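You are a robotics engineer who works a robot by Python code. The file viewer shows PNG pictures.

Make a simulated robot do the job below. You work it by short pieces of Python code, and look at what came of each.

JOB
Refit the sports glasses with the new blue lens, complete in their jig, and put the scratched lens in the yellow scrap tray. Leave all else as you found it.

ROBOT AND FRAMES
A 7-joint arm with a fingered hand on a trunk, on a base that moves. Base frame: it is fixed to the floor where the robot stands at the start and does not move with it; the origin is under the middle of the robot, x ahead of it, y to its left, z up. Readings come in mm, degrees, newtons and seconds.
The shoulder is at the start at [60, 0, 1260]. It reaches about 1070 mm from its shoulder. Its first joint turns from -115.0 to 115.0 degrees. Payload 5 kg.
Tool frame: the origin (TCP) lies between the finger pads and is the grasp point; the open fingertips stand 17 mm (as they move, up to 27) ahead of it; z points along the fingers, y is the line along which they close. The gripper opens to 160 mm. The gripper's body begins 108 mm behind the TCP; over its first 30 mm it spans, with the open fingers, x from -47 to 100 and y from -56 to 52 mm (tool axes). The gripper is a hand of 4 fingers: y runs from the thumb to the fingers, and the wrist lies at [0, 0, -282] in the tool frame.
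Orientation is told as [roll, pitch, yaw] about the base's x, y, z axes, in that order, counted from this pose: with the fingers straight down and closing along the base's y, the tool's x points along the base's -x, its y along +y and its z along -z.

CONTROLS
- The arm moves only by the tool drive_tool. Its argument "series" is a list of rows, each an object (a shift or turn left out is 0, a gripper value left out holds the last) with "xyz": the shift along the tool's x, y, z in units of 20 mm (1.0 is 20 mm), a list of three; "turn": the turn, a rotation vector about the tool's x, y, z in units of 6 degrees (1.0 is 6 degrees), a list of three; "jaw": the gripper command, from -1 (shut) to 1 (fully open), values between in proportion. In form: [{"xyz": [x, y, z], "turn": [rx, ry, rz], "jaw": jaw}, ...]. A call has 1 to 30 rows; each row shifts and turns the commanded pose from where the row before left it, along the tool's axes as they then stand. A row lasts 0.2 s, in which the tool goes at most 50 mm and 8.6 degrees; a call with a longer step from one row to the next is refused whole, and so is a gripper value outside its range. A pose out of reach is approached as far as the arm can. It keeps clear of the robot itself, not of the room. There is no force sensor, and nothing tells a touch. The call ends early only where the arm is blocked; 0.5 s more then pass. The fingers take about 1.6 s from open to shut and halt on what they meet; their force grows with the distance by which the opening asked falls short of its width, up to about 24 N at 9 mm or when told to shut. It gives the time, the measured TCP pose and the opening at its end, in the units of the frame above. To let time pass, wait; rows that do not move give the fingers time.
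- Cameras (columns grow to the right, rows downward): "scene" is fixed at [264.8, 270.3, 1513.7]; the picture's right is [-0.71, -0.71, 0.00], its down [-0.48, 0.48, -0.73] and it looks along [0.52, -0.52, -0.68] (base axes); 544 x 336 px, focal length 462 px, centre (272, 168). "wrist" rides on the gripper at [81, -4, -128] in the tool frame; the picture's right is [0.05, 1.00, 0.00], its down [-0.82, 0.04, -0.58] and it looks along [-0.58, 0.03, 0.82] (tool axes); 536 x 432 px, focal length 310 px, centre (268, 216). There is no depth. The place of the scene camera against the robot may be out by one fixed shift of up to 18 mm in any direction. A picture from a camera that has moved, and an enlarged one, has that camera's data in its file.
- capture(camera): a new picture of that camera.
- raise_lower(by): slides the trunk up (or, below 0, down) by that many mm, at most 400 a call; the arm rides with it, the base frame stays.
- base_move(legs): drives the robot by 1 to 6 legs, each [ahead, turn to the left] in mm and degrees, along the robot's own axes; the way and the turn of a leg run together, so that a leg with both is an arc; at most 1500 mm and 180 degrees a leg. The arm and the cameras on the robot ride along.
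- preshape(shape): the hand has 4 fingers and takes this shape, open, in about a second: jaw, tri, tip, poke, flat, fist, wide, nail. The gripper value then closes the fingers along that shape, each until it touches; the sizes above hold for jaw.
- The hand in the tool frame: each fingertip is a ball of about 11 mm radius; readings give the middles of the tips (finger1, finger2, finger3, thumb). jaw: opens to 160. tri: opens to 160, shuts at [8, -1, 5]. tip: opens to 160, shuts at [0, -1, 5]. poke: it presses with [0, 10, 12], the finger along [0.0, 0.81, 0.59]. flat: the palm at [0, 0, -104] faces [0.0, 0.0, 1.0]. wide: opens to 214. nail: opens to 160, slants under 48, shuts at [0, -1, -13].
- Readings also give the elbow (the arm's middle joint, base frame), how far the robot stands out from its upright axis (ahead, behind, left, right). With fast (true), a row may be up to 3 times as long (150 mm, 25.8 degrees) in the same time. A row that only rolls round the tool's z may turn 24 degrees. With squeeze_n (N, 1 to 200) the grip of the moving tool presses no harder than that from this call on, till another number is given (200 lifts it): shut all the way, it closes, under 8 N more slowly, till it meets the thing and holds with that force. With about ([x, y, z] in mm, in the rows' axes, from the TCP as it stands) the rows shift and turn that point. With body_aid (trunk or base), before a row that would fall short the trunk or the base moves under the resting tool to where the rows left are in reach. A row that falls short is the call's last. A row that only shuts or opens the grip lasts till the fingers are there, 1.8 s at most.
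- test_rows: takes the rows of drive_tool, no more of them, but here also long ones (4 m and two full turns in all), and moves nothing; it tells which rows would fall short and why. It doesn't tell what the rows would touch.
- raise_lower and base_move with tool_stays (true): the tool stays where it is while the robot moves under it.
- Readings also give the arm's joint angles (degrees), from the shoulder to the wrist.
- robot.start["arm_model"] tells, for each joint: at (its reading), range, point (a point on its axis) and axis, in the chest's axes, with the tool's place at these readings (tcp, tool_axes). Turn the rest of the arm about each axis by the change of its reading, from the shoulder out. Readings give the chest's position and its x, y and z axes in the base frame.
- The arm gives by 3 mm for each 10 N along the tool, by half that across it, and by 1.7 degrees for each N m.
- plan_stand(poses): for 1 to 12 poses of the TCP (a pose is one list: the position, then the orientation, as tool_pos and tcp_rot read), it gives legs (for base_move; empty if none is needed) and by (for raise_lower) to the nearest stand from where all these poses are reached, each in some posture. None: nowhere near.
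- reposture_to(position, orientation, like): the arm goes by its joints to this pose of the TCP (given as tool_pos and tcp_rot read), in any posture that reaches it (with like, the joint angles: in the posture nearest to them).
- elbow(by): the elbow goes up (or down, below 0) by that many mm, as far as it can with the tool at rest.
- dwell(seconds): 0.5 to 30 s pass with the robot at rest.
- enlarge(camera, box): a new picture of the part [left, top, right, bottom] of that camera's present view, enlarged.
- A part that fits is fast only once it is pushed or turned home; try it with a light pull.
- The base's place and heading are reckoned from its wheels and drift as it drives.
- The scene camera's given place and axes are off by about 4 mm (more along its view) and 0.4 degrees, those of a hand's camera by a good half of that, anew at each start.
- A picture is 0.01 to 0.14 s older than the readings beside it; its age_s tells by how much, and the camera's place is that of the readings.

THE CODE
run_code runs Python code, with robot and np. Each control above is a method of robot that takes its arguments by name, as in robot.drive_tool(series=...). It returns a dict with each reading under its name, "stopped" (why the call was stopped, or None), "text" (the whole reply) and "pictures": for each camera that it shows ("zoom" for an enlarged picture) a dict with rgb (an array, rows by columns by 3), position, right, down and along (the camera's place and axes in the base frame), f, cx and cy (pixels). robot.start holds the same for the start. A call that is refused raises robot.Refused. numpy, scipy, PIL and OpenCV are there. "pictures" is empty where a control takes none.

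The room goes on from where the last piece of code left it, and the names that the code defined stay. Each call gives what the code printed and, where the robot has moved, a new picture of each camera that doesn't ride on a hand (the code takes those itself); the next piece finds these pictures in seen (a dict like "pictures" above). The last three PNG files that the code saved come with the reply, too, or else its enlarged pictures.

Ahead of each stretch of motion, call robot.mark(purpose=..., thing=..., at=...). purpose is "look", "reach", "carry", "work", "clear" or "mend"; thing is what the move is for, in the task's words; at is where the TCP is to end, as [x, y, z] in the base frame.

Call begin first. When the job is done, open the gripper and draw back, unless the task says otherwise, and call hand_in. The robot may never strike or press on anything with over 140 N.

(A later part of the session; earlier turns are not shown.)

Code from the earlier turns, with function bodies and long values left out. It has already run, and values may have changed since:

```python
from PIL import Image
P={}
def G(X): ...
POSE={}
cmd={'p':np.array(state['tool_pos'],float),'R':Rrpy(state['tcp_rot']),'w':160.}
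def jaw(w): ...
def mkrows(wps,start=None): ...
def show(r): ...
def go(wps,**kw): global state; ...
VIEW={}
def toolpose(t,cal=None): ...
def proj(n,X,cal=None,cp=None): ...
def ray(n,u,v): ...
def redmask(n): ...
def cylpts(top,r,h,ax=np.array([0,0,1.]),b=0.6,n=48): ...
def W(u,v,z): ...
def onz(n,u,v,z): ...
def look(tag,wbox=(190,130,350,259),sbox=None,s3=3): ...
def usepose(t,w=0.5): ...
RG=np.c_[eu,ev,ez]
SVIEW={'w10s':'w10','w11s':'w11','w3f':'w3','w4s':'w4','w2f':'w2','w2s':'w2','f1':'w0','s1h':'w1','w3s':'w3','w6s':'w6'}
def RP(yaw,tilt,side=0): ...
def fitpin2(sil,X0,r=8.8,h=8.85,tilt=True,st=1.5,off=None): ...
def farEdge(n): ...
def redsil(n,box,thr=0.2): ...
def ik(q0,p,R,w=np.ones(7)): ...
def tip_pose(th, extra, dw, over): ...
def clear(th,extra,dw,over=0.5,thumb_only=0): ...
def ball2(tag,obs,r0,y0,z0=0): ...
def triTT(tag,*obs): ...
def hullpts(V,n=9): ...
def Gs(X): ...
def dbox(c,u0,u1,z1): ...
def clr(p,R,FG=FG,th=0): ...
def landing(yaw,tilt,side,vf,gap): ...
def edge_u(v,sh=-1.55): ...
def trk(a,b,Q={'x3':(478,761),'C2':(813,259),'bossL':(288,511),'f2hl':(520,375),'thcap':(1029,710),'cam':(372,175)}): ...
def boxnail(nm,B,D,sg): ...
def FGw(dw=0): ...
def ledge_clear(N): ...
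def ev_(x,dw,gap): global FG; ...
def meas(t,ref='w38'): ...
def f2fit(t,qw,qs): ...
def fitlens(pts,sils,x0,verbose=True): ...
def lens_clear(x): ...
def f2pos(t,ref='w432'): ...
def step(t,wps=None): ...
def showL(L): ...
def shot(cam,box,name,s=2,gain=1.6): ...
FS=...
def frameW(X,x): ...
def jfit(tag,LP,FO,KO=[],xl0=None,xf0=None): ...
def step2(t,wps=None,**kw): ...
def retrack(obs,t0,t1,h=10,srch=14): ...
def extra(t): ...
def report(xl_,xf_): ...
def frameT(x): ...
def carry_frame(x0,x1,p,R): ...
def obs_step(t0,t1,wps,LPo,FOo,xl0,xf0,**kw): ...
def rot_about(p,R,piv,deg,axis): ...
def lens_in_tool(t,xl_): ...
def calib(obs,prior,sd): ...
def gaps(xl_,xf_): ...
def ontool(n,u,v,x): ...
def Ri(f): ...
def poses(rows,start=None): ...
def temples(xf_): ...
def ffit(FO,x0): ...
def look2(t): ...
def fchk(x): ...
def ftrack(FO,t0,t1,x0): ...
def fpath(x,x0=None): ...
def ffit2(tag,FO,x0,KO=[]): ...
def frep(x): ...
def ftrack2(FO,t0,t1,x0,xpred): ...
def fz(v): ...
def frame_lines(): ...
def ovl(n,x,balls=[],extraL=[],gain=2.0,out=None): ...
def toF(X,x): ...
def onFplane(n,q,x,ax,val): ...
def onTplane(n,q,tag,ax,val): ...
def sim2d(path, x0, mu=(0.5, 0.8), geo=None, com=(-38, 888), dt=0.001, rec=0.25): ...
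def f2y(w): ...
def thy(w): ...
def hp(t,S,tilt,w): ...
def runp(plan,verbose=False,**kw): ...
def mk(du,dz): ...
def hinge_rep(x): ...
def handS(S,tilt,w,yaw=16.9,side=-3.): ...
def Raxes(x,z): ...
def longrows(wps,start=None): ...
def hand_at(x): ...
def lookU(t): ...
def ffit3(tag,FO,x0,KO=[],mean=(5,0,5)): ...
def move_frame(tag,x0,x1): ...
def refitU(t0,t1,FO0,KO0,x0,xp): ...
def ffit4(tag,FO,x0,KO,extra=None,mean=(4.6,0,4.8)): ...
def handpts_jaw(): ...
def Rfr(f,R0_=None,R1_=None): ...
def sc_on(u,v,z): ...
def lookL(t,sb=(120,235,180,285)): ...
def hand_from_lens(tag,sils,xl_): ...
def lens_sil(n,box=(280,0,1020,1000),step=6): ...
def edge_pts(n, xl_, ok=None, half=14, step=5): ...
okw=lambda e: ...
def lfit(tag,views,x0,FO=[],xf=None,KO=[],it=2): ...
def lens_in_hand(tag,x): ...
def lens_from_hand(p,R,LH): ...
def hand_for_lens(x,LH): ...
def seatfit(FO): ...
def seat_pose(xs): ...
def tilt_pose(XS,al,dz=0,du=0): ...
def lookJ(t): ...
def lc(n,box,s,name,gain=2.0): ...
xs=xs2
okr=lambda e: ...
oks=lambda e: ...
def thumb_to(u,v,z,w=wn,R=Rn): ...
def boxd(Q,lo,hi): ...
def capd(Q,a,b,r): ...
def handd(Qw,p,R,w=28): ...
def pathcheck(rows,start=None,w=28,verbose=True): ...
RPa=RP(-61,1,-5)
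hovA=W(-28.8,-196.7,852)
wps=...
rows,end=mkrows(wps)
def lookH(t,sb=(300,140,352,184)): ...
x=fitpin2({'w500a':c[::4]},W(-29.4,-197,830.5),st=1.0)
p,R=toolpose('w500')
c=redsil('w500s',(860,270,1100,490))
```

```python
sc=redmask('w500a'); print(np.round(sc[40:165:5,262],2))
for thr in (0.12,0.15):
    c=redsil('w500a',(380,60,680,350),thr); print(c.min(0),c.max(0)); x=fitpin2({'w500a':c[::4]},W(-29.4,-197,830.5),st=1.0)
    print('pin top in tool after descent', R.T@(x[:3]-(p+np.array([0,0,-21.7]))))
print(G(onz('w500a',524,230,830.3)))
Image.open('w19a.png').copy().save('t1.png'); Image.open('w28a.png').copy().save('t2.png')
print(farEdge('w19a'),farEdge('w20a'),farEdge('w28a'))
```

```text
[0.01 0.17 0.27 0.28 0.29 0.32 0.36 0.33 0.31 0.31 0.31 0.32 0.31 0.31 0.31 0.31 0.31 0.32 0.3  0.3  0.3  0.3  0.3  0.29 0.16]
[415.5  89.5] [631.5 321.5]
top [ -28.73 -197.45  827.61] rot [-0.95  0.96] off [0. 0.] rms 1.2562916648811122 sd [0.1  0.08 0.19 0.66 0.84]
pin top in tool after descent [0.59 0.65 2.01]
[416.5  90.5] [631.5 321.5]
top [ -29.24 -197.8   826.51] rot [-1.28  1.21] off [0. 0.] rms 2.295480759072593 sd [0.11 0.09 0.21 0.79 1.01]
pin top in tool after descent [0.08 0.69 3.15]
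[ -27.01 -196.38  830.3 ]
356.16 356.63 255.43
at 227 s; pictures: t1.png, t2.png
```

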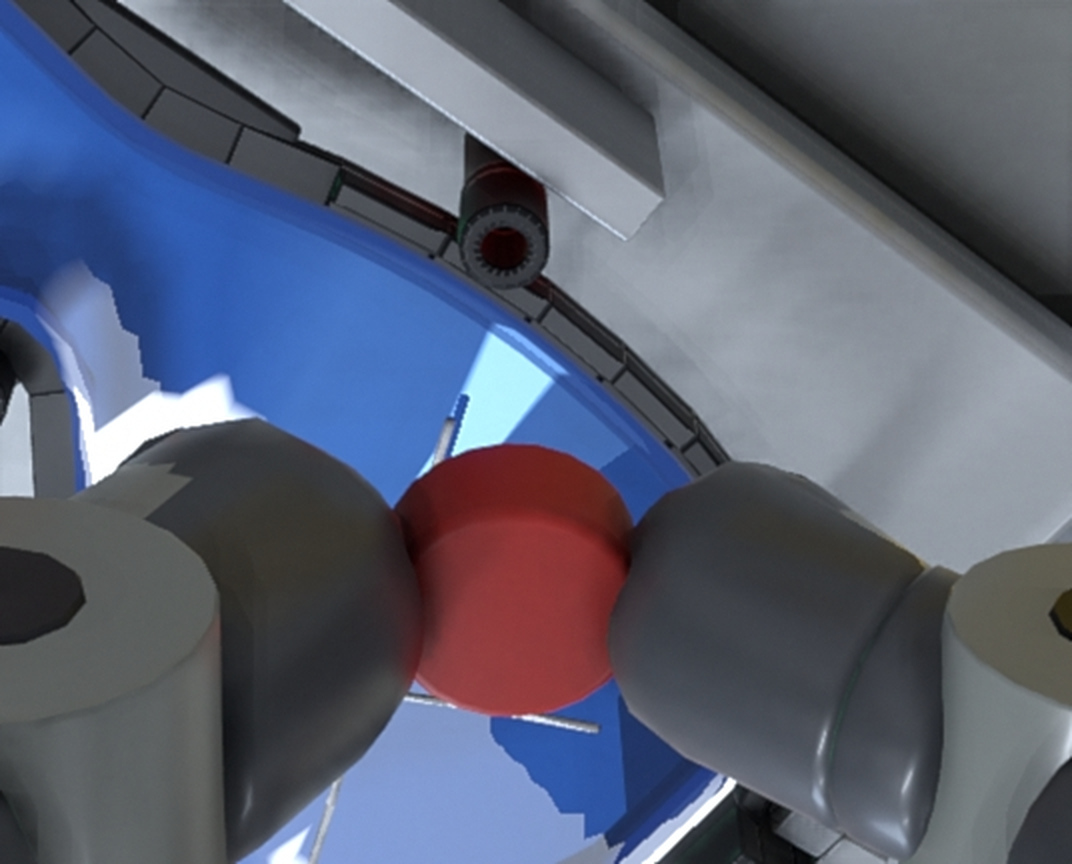

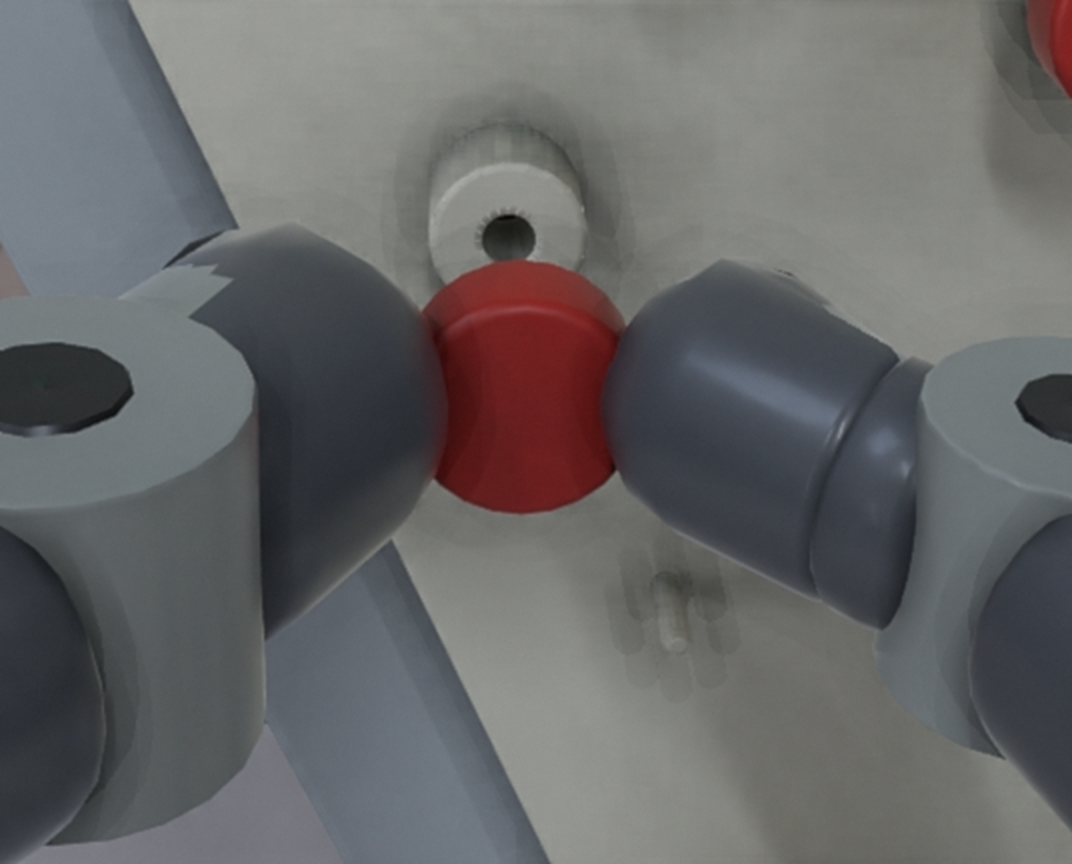

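```python
pg=W(-28.6,-196.6,829.8)
robot.mark(purpose='reach',thing='red pin',at=[float(a) for a in pg])
go([(W(-28.6,-196.6,834),None,None,9),(pg,None,None,4.5)])
look('w501',wbox=(190,130,350,259)); usepose('w501')
shot('wrist',(0,0,536,432),'w501f',2); VIEW['w501f']='w501'
shot('scene',(300,140,352,184),'w501s',3,gain=1.5); SVIEW['w501s']='w501'
for n in ('w501a.png','w501f_e.png','w501s_e.png'): Image.open(n).copy().save(n)
print(farEdge('w501a'))
```

```text
t 228.1 stopped None pos [ 721.2 -341.6  827.9] rot [0.9, -5.1, -145.8] w 28.4 | err [-1.17, -0.33, -1.9] [0.03, 0.14, 0.19]
  tips [[29.3, 125.2, -15.7], [0.3, 24.8, 6.0], [-29.7, 121.7, -11.8], [-0.4, -27.5, 3.2]] 
  q [33.7, 60.1, 1.4, 87.3, -21.4, 39.8, 22.0] chest [172.8, -0.3, 1259.7]
w501a (432, 536, 3) 1039.8 261.3 288.0
w501f (432, 536, 3) 310.5 268.0 216.0
w501s (336, 544, 3) 3524.8 -140.4 213.8
244.86
at 228 s; pictures: scene, w501a.png, w501f_e.png, w501s_e.png
```

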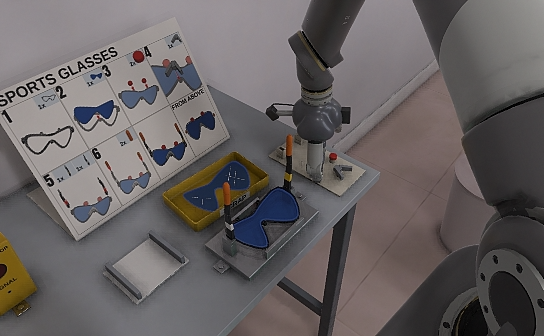

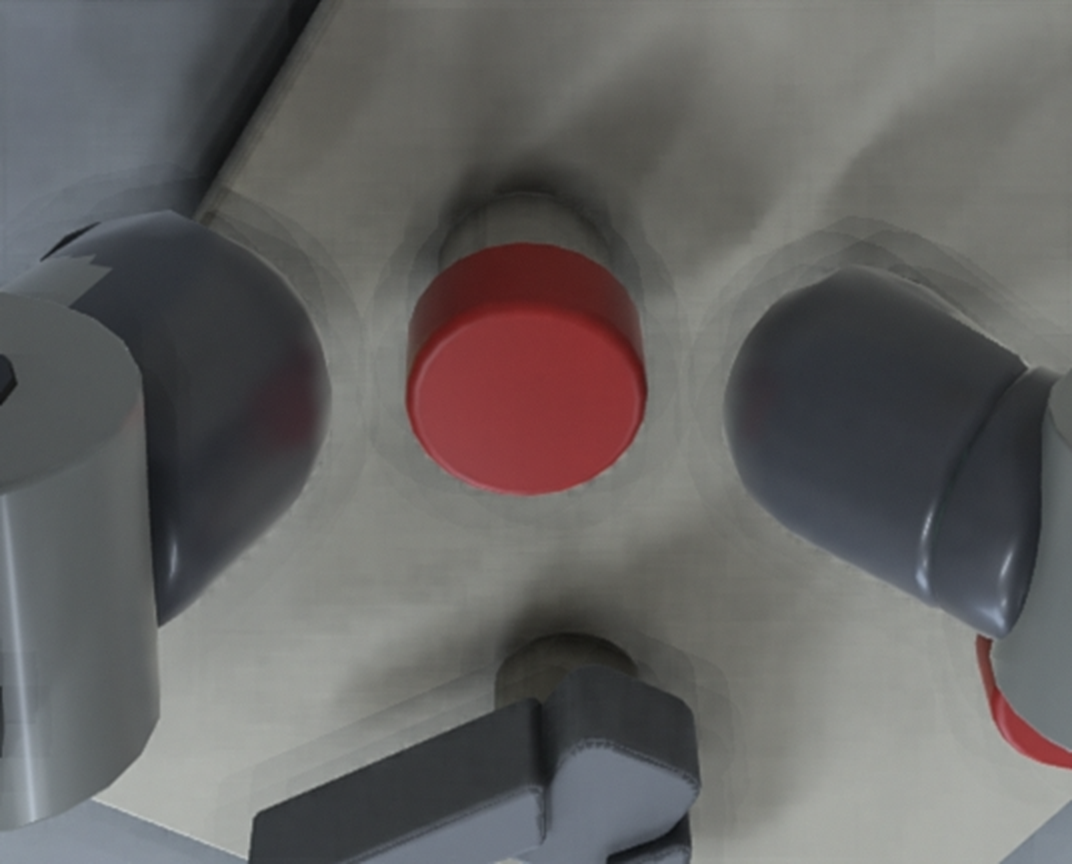

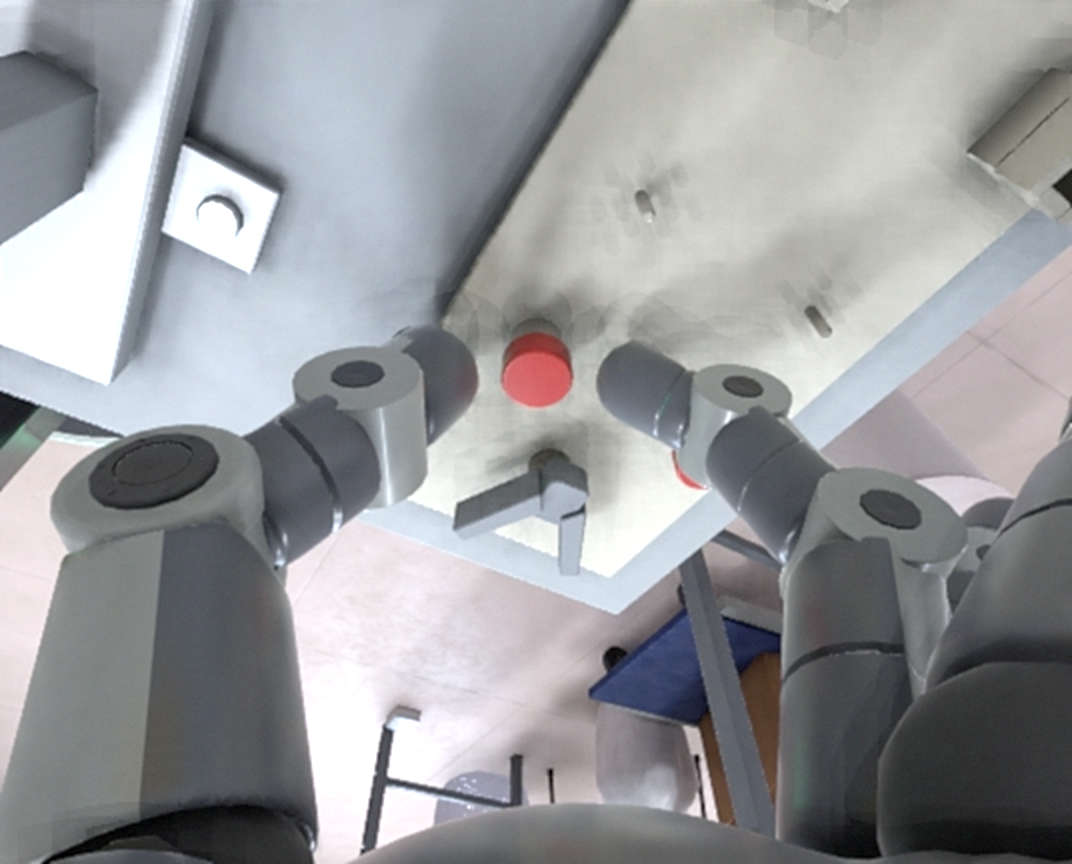

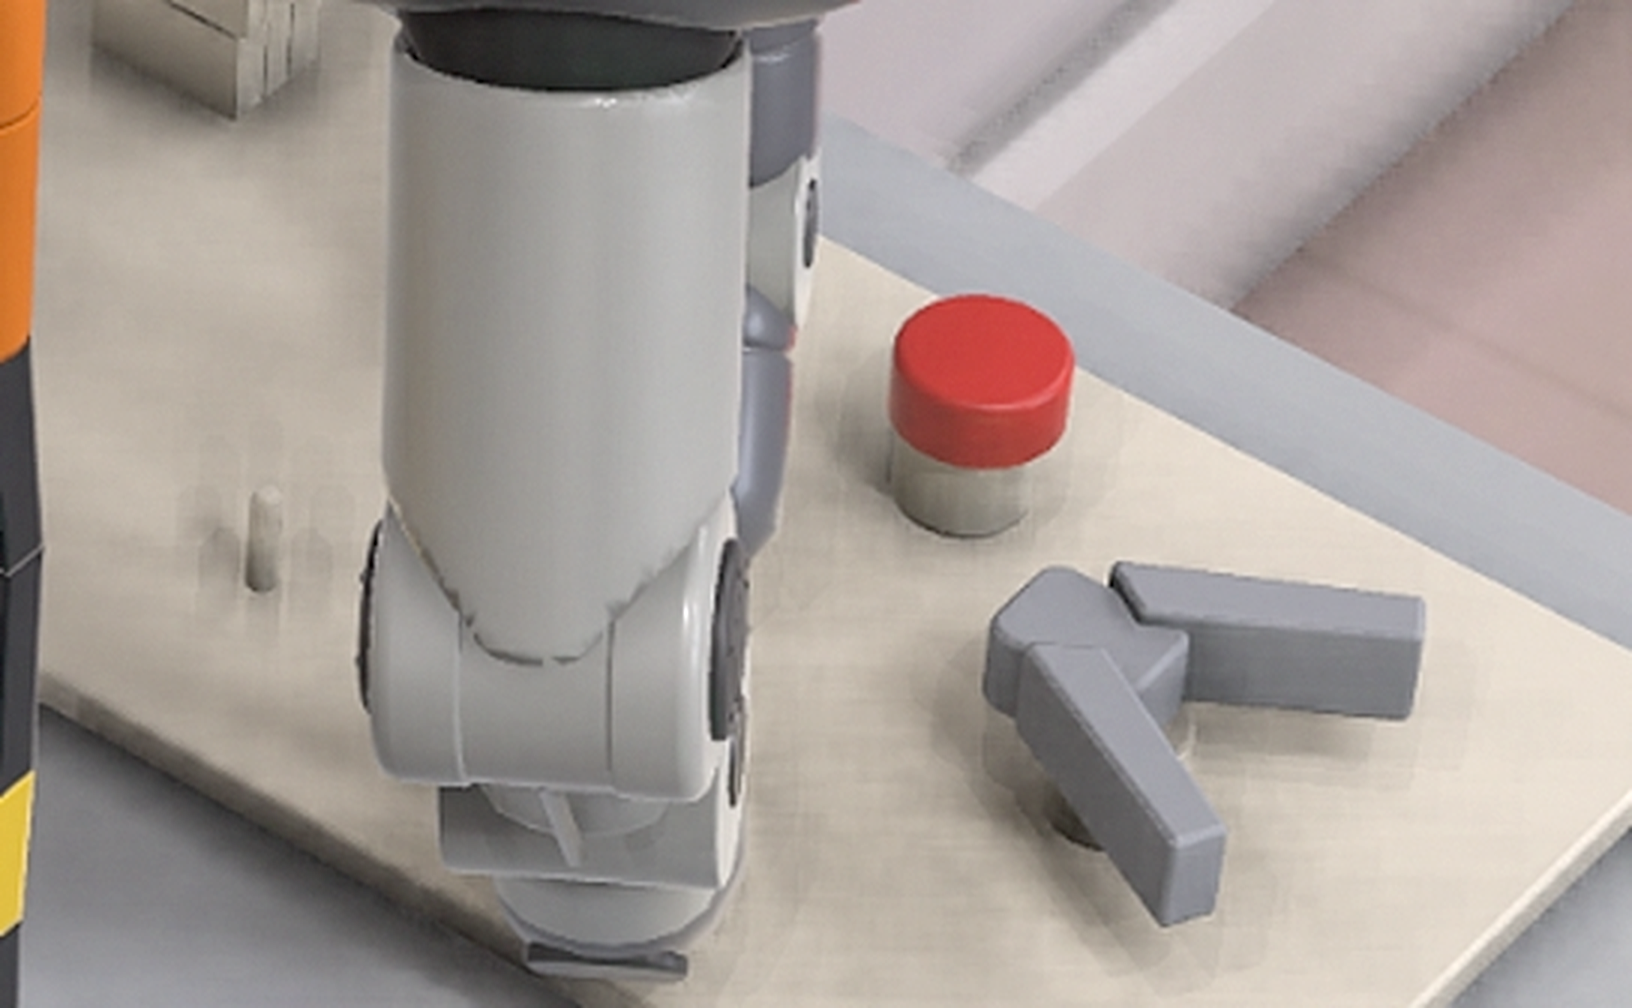

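```python
for t,obs in (('w500',(630,790)),('w501',(607,963))):
    p,R=toolpose(t); print(t,G(p),proj(t+'s',p+R@np.array([0,-27,12.5])),obs, proj(t+'s',p+R@np.array([1,-27,12.5])))
print('socket base',proj('w500s',W(-29.4,-197,810)),'other',proj('w500s',W(-29.5,-253,810)),proj('w500s',W(-29.5,-253,830.3)))
p,R=toolpose('w501')
for z in (827,828,829,830,831):
    X=onz('w501a',527,398,z); print(z,G(X),R.T@(X-p),G(onz('w500a',524,230,z)))
for t in ('w19','w20','w27','w28'): print(t,POSE[t]['tips'])
# subpixel widths
def redw(n):
    im=P[n]['rgb'].astype(float); m=(im[...,0]-im[...,1]); best=0
    rows=[]
    for r in range(m.shape[0]):
        v=m[r,190:340]
        if v[50:90].min()<40: continue
        lv=np.median(v[60:80]); i=np.where(v>lv/2)[0]; 
        rows.append((r,np.clip(v[max(i.min()-3,0):i.max()+4]/lv,0,1).sum()))
    rows=np.array(rows); k=np.argmax(rows[:,1]); return rows[k]
print(redw('w500a'),redw('w501a'))
```

```text
w500 [ -29.42 -197.05  851.35] [630.42 759.5 ] (630, 790) [619.73 758.74]
w501 [ -29.2  -196.71  828.85] [609.01 934.14] (607, 963) [598.49 933.37]
socket base [629.79 788.2 ] other [960.34 497.45] [979.71 343.45]
827 [ -29.19 -197.49  827.  ] [-0.21  0.65  1.89] [ -28.67 -197.47  827.  ]
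828 [ -28.6 -197.1  828. ] [0.41 0.62 0.83] [ -28.17 -197.14  828.  ]
829 [ -28.   -196.71  829.  ] [ 1.04  0.58 -0.23] [ -27.66 -196.81  829.  ]
830 [ -27.4  -196.32  830.  ] [ 1.66  0.55 -1.29] [ -27.16 -196.48  830.  ]
831 [ -26.8  -195.92  831.  ] [ 2.28  0.51 -2.35] [ -26.66 -196.14  831.  ]
w19 [[30.1, 102.1, 2.4], [0.8, 15.9, 6.1], [-30.3, 95.0, 4.2], [0.1, -19.9, 4.0]]
w20 [[30.1, 102.1, 2.4], [0.8, 15.9, 6.1], [-30.3, 95.0, 4.2], [0.2, -19.5, 3.0]]
w27 [[29.9, 93.8, 4.9], [0.2, 16.2, 5.7], [-29.6, 95.4, 4.5], [-0.8, -17.8, 3.1]]
w28 [[29.9, 93.8, 4.9], [0.2, 16.2, 5.7], [-29.6, 95.4, 4.5], [-0.8, -17.8, 3.1]]
[115.   102.77] [198.  117.3]
at 228 s; pictures: none, as the robot has not moved
```

```python
pg=cmd['p']+cmd['R']@np.array([0.8,0,0])+np.array([0,0,1.4])
robot.mark(purpose='reach',thing='red pin',at=[float(a) for a in pg])
r1,e1=mkrows([(pg,None,22,5)])
rows=r1+[{'jaw':jaw(0)},{},{}]
state=robot.drive_tool(series=rows,squeeze_n=11); cmd.update(e1); cmd['w']=0; show(state)
look('w502',wbox=(190,130,350,259)); usepose('w502'); print(farEdge('w502a'))
pu=pg+np.array([0,0,22.])
robot.mark(purpose='carry',thing='red pin',at=[float(a) for a in pu])
go([(pg+np.array([0,0,10.]),None,None,3.4),(pu,None,None,6)])
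look('w503',wbox=(190,130,350,259)); usepose('w503'); print(farEdge('w503a'))
shot('scene',(300,140,352,184),'w503s',3,gain=1.5); SVIEW['w503s']='w503'
for n in ('w502a.png','w503a.png','w503s_e.png'): Image.open(n).copy().save(n)
```

```text
t 230.2 stopped None pos [ 722.9 -340.7  828.8] rot [0.9, -5.1, -145.8] w 14.2 | err [-0.13, 0.12, -2.33] [0.03, 0.14, 0.19]
  tips [[30.0, 105.2, -0.2], [-0.4, 16.4, 6.0], [-30.8, 101.9, 0.4], [-0.1, -19.0, 4.2]] 
  q [33.6, 59.9, 1.4, 87.3, -21.4, 40.0, 22.0] chest [172.7, -0.3, 1259.7]
w502a (432, 536, 3) 1039.8 261.3 288.0
246.48
t 231.6 stopped None pos [ 722.6 -341.1  851.3] rot [0.9, -5.1, -145.8] w 14.2 | err [-0.43, -0.28, -1.83] [0.03, 0.14, 0.19]
  tips [[30.4, 96.3, 3.5], [-0.4, 16.4, 6.0], [-30.0, 94.6, 3.4], [-0.1, -19.0, 4.2]] 
  q [33.6, 57.3, 1.4, 88.4, -21.4, 41.6, 21.1] chest [172.7, -0.3, 1259.7]
w503a (432, 536, 3) 1039.8 261.3 288.0
246.29
w503s (336, 544, 3) 3524.8 -140.4 213.8
at 232 s; pictures: scene, w502a.png, w503a.png, w503s_e.png
```

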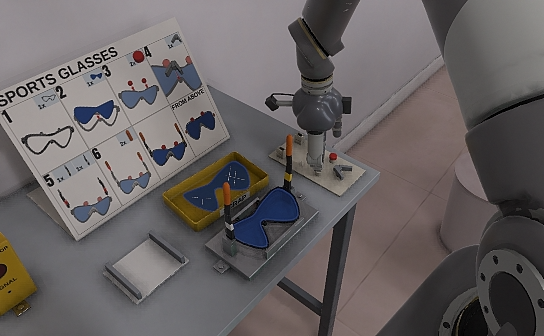

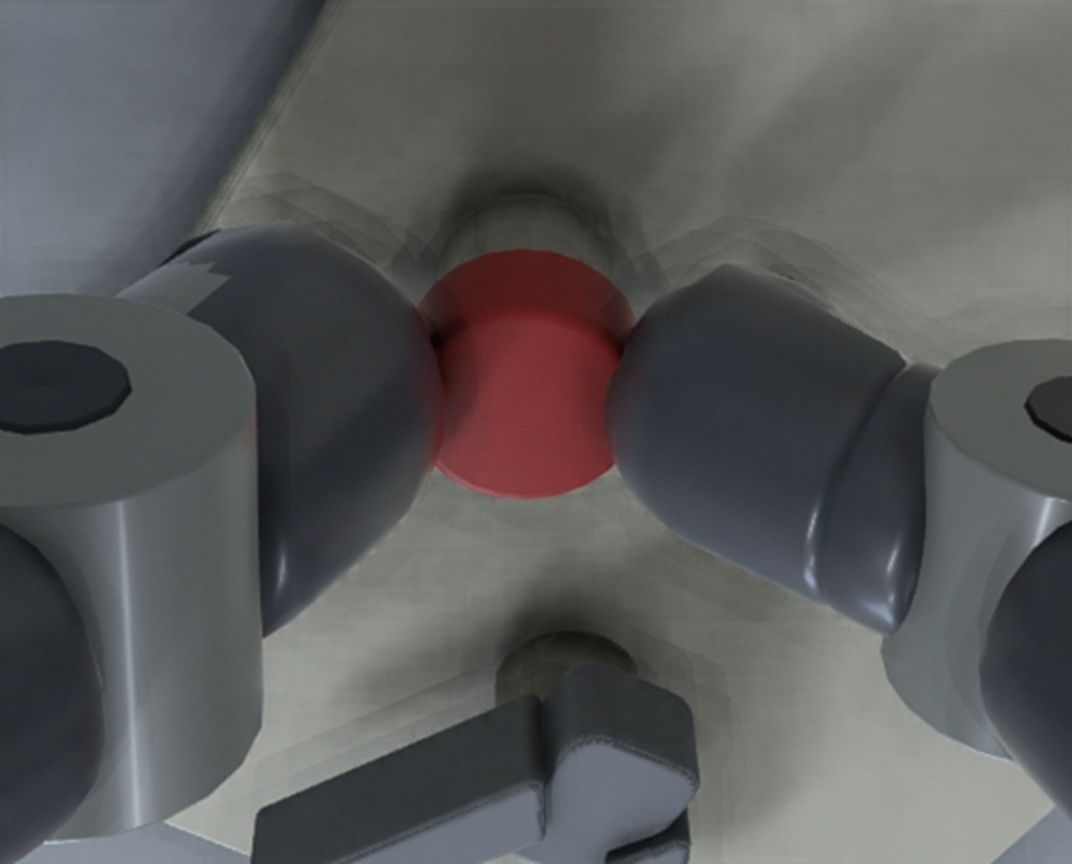

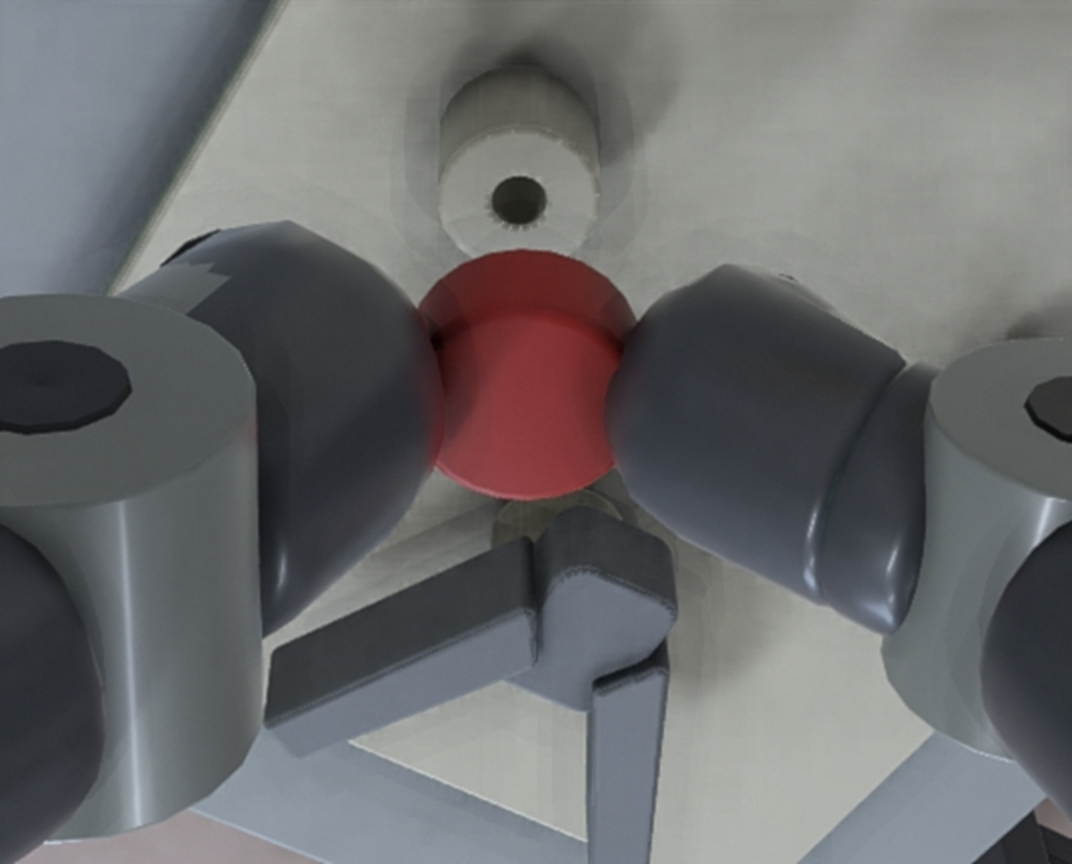

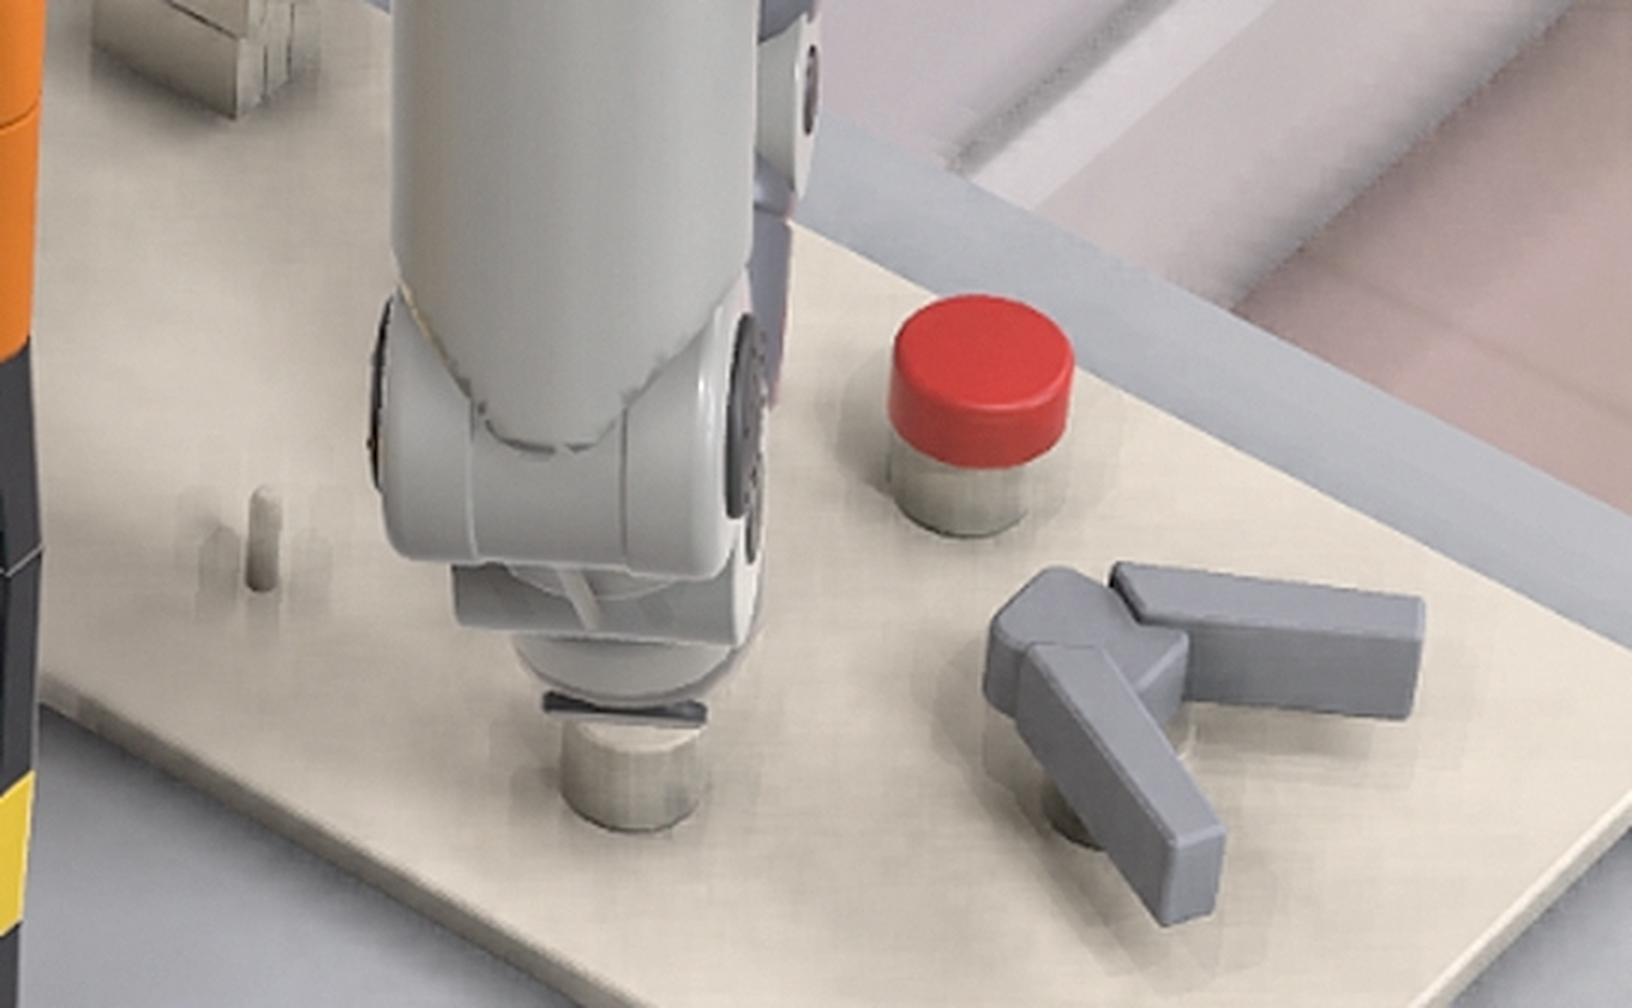

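```python
xs=seatfit([('pl','w500j',381,549),('pr','w500j',641,330),('nb','w500j',725,590)])
HR=G(frameW(FS['pr'],xs)); HL=G(frameW(FS['pl'],xs)); HN=G(frameW(FS['nb'],xs)); print(HR,HL,HN)
sock=np.array([-29.4,-197.0,821.5]); dA=G(pg)-sock; print('cmd rel. socket',dA)
RPb=RP(-56,1,-5); homeR=HR+np.array([0.9,0.3,dA[2]-0.3]); homeR[2]=837.7+dA[2]-0.3; print(homeR)
hov=W(*(homeR+[0,0,22]))
wps=[(W(-28,-196,900),None,None,25),(W(-26,-182,985),None,None,45),(W(-18,-135,1032),RP(-59,1,-5),None,45),(W(-6,-62,1038),RP(-57,1,-5),None,45),(W(3,-26,1012),RPb,None,40),(W(2,-27,930),None,None,42),(W(*(homeR+[0.3,0.5,45])),None,None,25),(hov,None,None,12)]
rows,end=mkrows(wps); pathcheck(rows,w=14); print(robot.test_rows(series=rows)['text'][:40])
print(handd(temples(xs),W(*homeR),RPb,14))
```

```text
seat [-0.02  0.19  0.12] [ 0.8 -0.9 -0.7  0.6 -0.1  0.3]
[ -0.25 -29.94 837.5 ] [ -0.68  30.36 837.8 ] [-44.14   0.29 834.12]
cmd rel. socket [1.5  0.79 9.63]
[  0.65 -29.64 847.03]
16 rows; clearance to temples {'body': (13.7, 15), 'wrist': (36.5, 15), 'cam': (80.9, 0), 'thumb': (25.1, 6), 'f2': (39.3, 15), 'spare': (18.9, 15)}
every row is in reach
fingertips at the 
{'body': 20.172271969259654, 'wrist': 34.27201411759292, 'cam': 97.47048096798297, 'thumb': 40.5506019619086, 'f2': 45.77387389008834, 'spare': 25.377225786800444}
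at 232 s; pictures: scene
```

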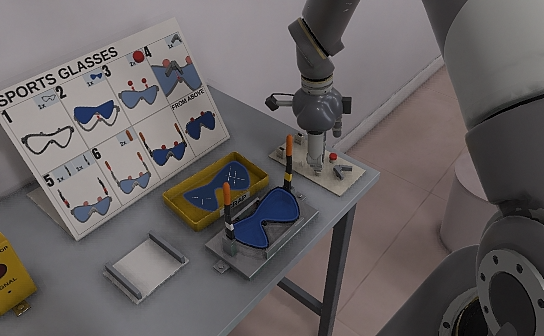

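```python
robot.mark(purpose='carry',thing='red pin',at=[float(a) for a in W(*homeR)])
go(wps)
def lookP(t,sb):
    look(t,wbox=(190,130,350,259)); usepose(t)
    shot('scene',sb,t+'s',3,gain=1.9); SVIEW[t+'s']=t
    shot('wrist',(240,140,300,215),t+'z',2,gain=1.9); VIEW[t+'z']=t
    print('farEdge',farEdge(t+'a'))
    for n in (t+'a.png',t+'z_e.png',t+'s_e.png'): Image.open(n).copy().save(n)
lookP('w504',(240,178,284,222))
```

```text
t 235.3 stopped None pos [ 736.8 -173.3  867.4] rot [1.0, -5.3, -141.0] w 14.2 | err [-0.16, -0.91, -1.63] [-0.19, 0.23, 0.0]
  tips [[30.4, 96.3, 3.5], [-0.4, 16.4, 6.0], [-30.0, 94.6, 3.4], [-0.1, -19.0, 4.2]] 
  q [18.5, 50.5, 2.6, 101.6, -22.7, 35.7, 36.8] chest [173.8, -0.9, 1261.1]
w504a (432, 536, 3) 1039.8 261.3 288.0
w504s (336, 544, 3) 3524.8 348.4 -76.4
w504z (432, 536, 3) 1788.5 256.5 437.8
farEdge 245.67
at 235 s; pictures: scene, w504a.png, w504z_e.png, w504s_e.png
```

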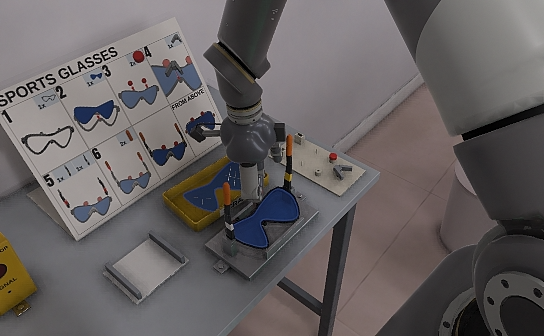

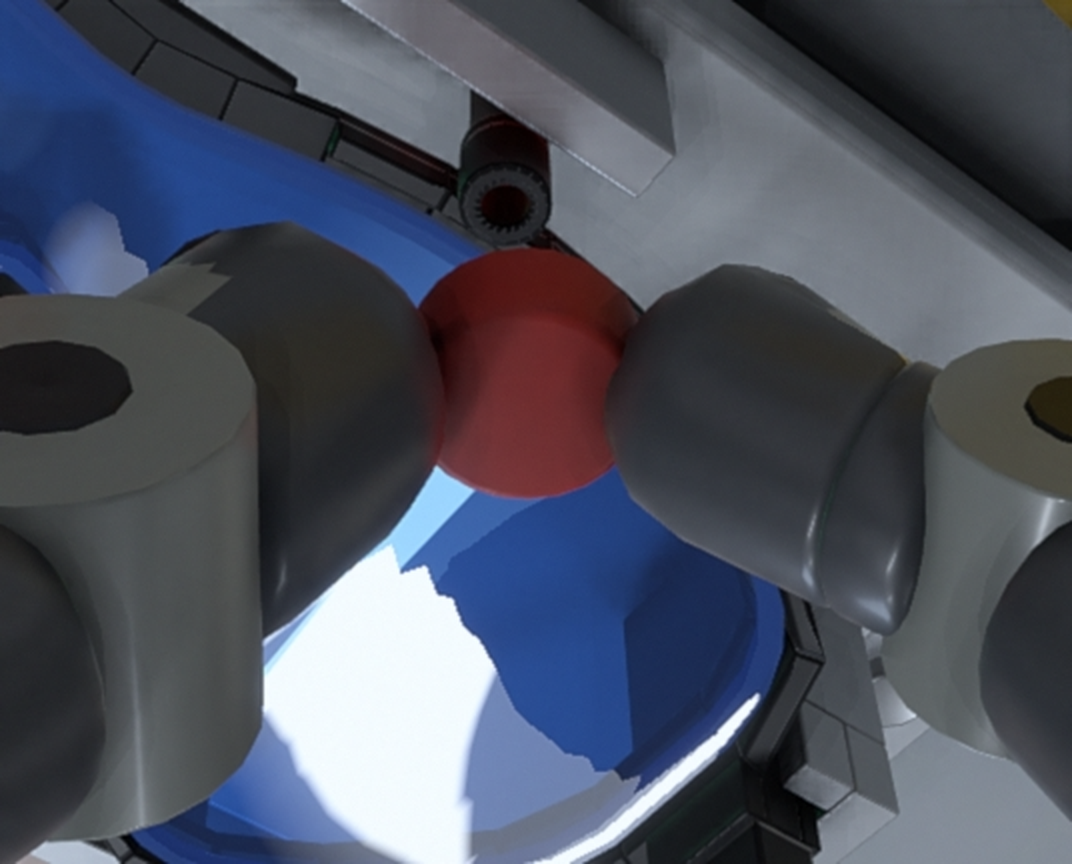

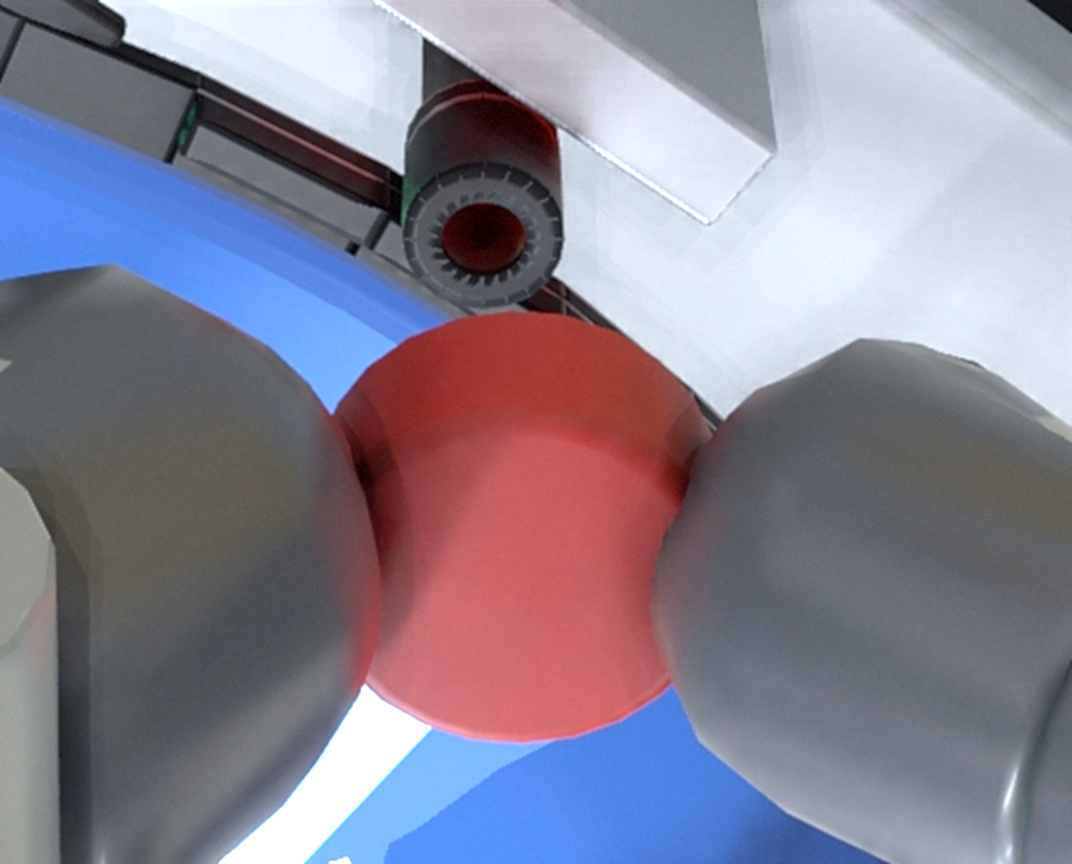

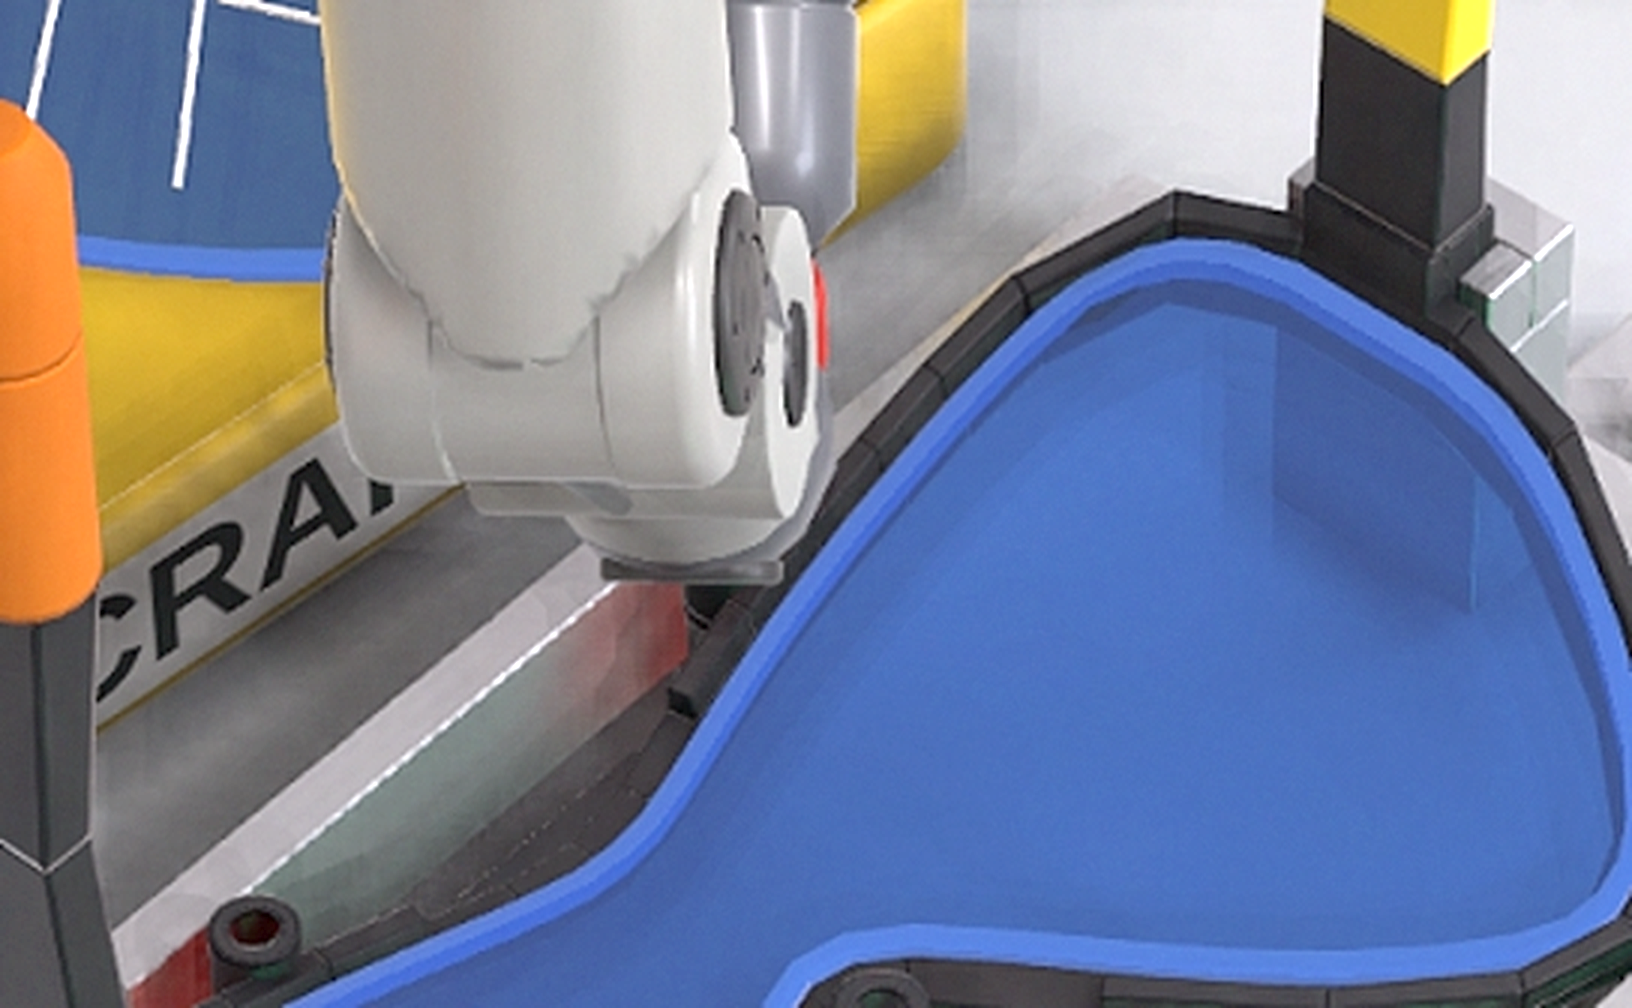

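```python
def pinoff(tag,hole,holepx,ref,refpx,refhole,sedge=None,side=1):
    # offset of the pin's axis from the hole, for several assumed heights; the reference view is the one just above the holder socket
    p,R=toolpose(tag); pr_,Rr=toolpose(ref); out=[]
    axis_t=Rr.T@(onz(ref+'a',*refpx,refhole[2])-pr_); ez_t=Rr.T@np.array([0,0,1.]); hgt=G(pr_)[2]-refhole[2]
    for dz in (-2,-1,0,1,2):
        Hh=onz(tag+'a',*holepx,hole[2]-dz)+[0,0,dz]      # hole as seen if the hand stands dz higher than reckoned
        A=p+R@axis_t+[0,0,dz]; a=R@ez_t; A=A+a*(hole[2]-A[2])/a[2]
        d=A-Hh; top=W(*hole)+d+np.array([0,0,1.])*(G(p)[2]+dz-1.0-hole[2])
        s=''
        if sedge is not None:
            q=proj(tag+'s',cylpts(top,8.85,7.5,np.array([0,0,1.]))); s=('edge',round(float(q[:,0].max() if side>0 else q[:,0].min()),1),'seen',sedge)
        print(dz,'pin-hole G',np.round(RG.T@d,2)[:2],'tool',np.round(R.T@d,2)[:2],s)
    print('hand',G(p),'axis tilt',np.degrees(RG.T@(R@ez_t))[:2])
pinoff('w504',HR,(505.5,204),'w503',(518.5,201),sock,829)
print(proj('w504s',W(*HL)),proj('w504s',W(*HR)))
```

```text
-2 pin-hole G [-0.04 -1.42] tool [-0.83  1.15] ('edge', 836.1, 'seen', 829)
-1 pin-hole G [ 0.42 -1.07] tool [-0.25  1.12] ('edge', 829.2, 'seen', 829)
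0 pin-hole G [ 0.89 -0.71] tool [0.34 1.09] ('edge', 822.3, 'seen', 829)
1 pin-hole G [ 1.36 -0.36] tool [0.92 1.06] ('edge', 815.4, 'seen', 829)
2 pin-hole G [ 1.82 -0.01] tool [1.5  1.03] ('edge', 808.5, 'seen', 829)
hand [  0.53 -30.08 868.22] axis tilt [0.06 0.1 ]
[255.68 927.72] [725.73 532.23]
at 235 s; pictures: none, as the robot has not moved
```

```python
homeR=homeR+np.array([-0.5,1.0,0.5])
robot.mark(purpose='carry',thing='red pin',at=[float(a) for a in W(*homeR)])
go([(W(*(homeR+[0,0,14])),None,None,4),(W(*(homeR+[0,0,9.5])),None,None,2.3)])
lookP('w505',(240,178,284,222))
```

```text
t 236.3 stopped None pos [ 736.3 -172.6  855. ] rot [1.0, -5.3, -141.0] w 14.2 | err [-0.07, -1.16, -2.03] [-0.19, 0.23, 0.0]
  tips [[30.4, 96.3, 3.5], [-0.4, 16.4, 6.0], [-30.0, 94.6, 3.4], [-0.1, -19.0, 4.2]] 
  q [18.3, 51.8, 2.4, 101.4, -22.5, 34.4, 37.4] chest [173.9, -1.0, 1261.1]
w505a (432, 536, 3) 1039.8 261.3 288.0
w505s (336, 544, 3) 3524.8 348.4 -76.4
w505z (432, 536, 3) 1788.5 256.5 437.8
farEdge 244.73
at 236 s; pictures: scene, w505a.png, w505z_e.png, w505s_e.png
```

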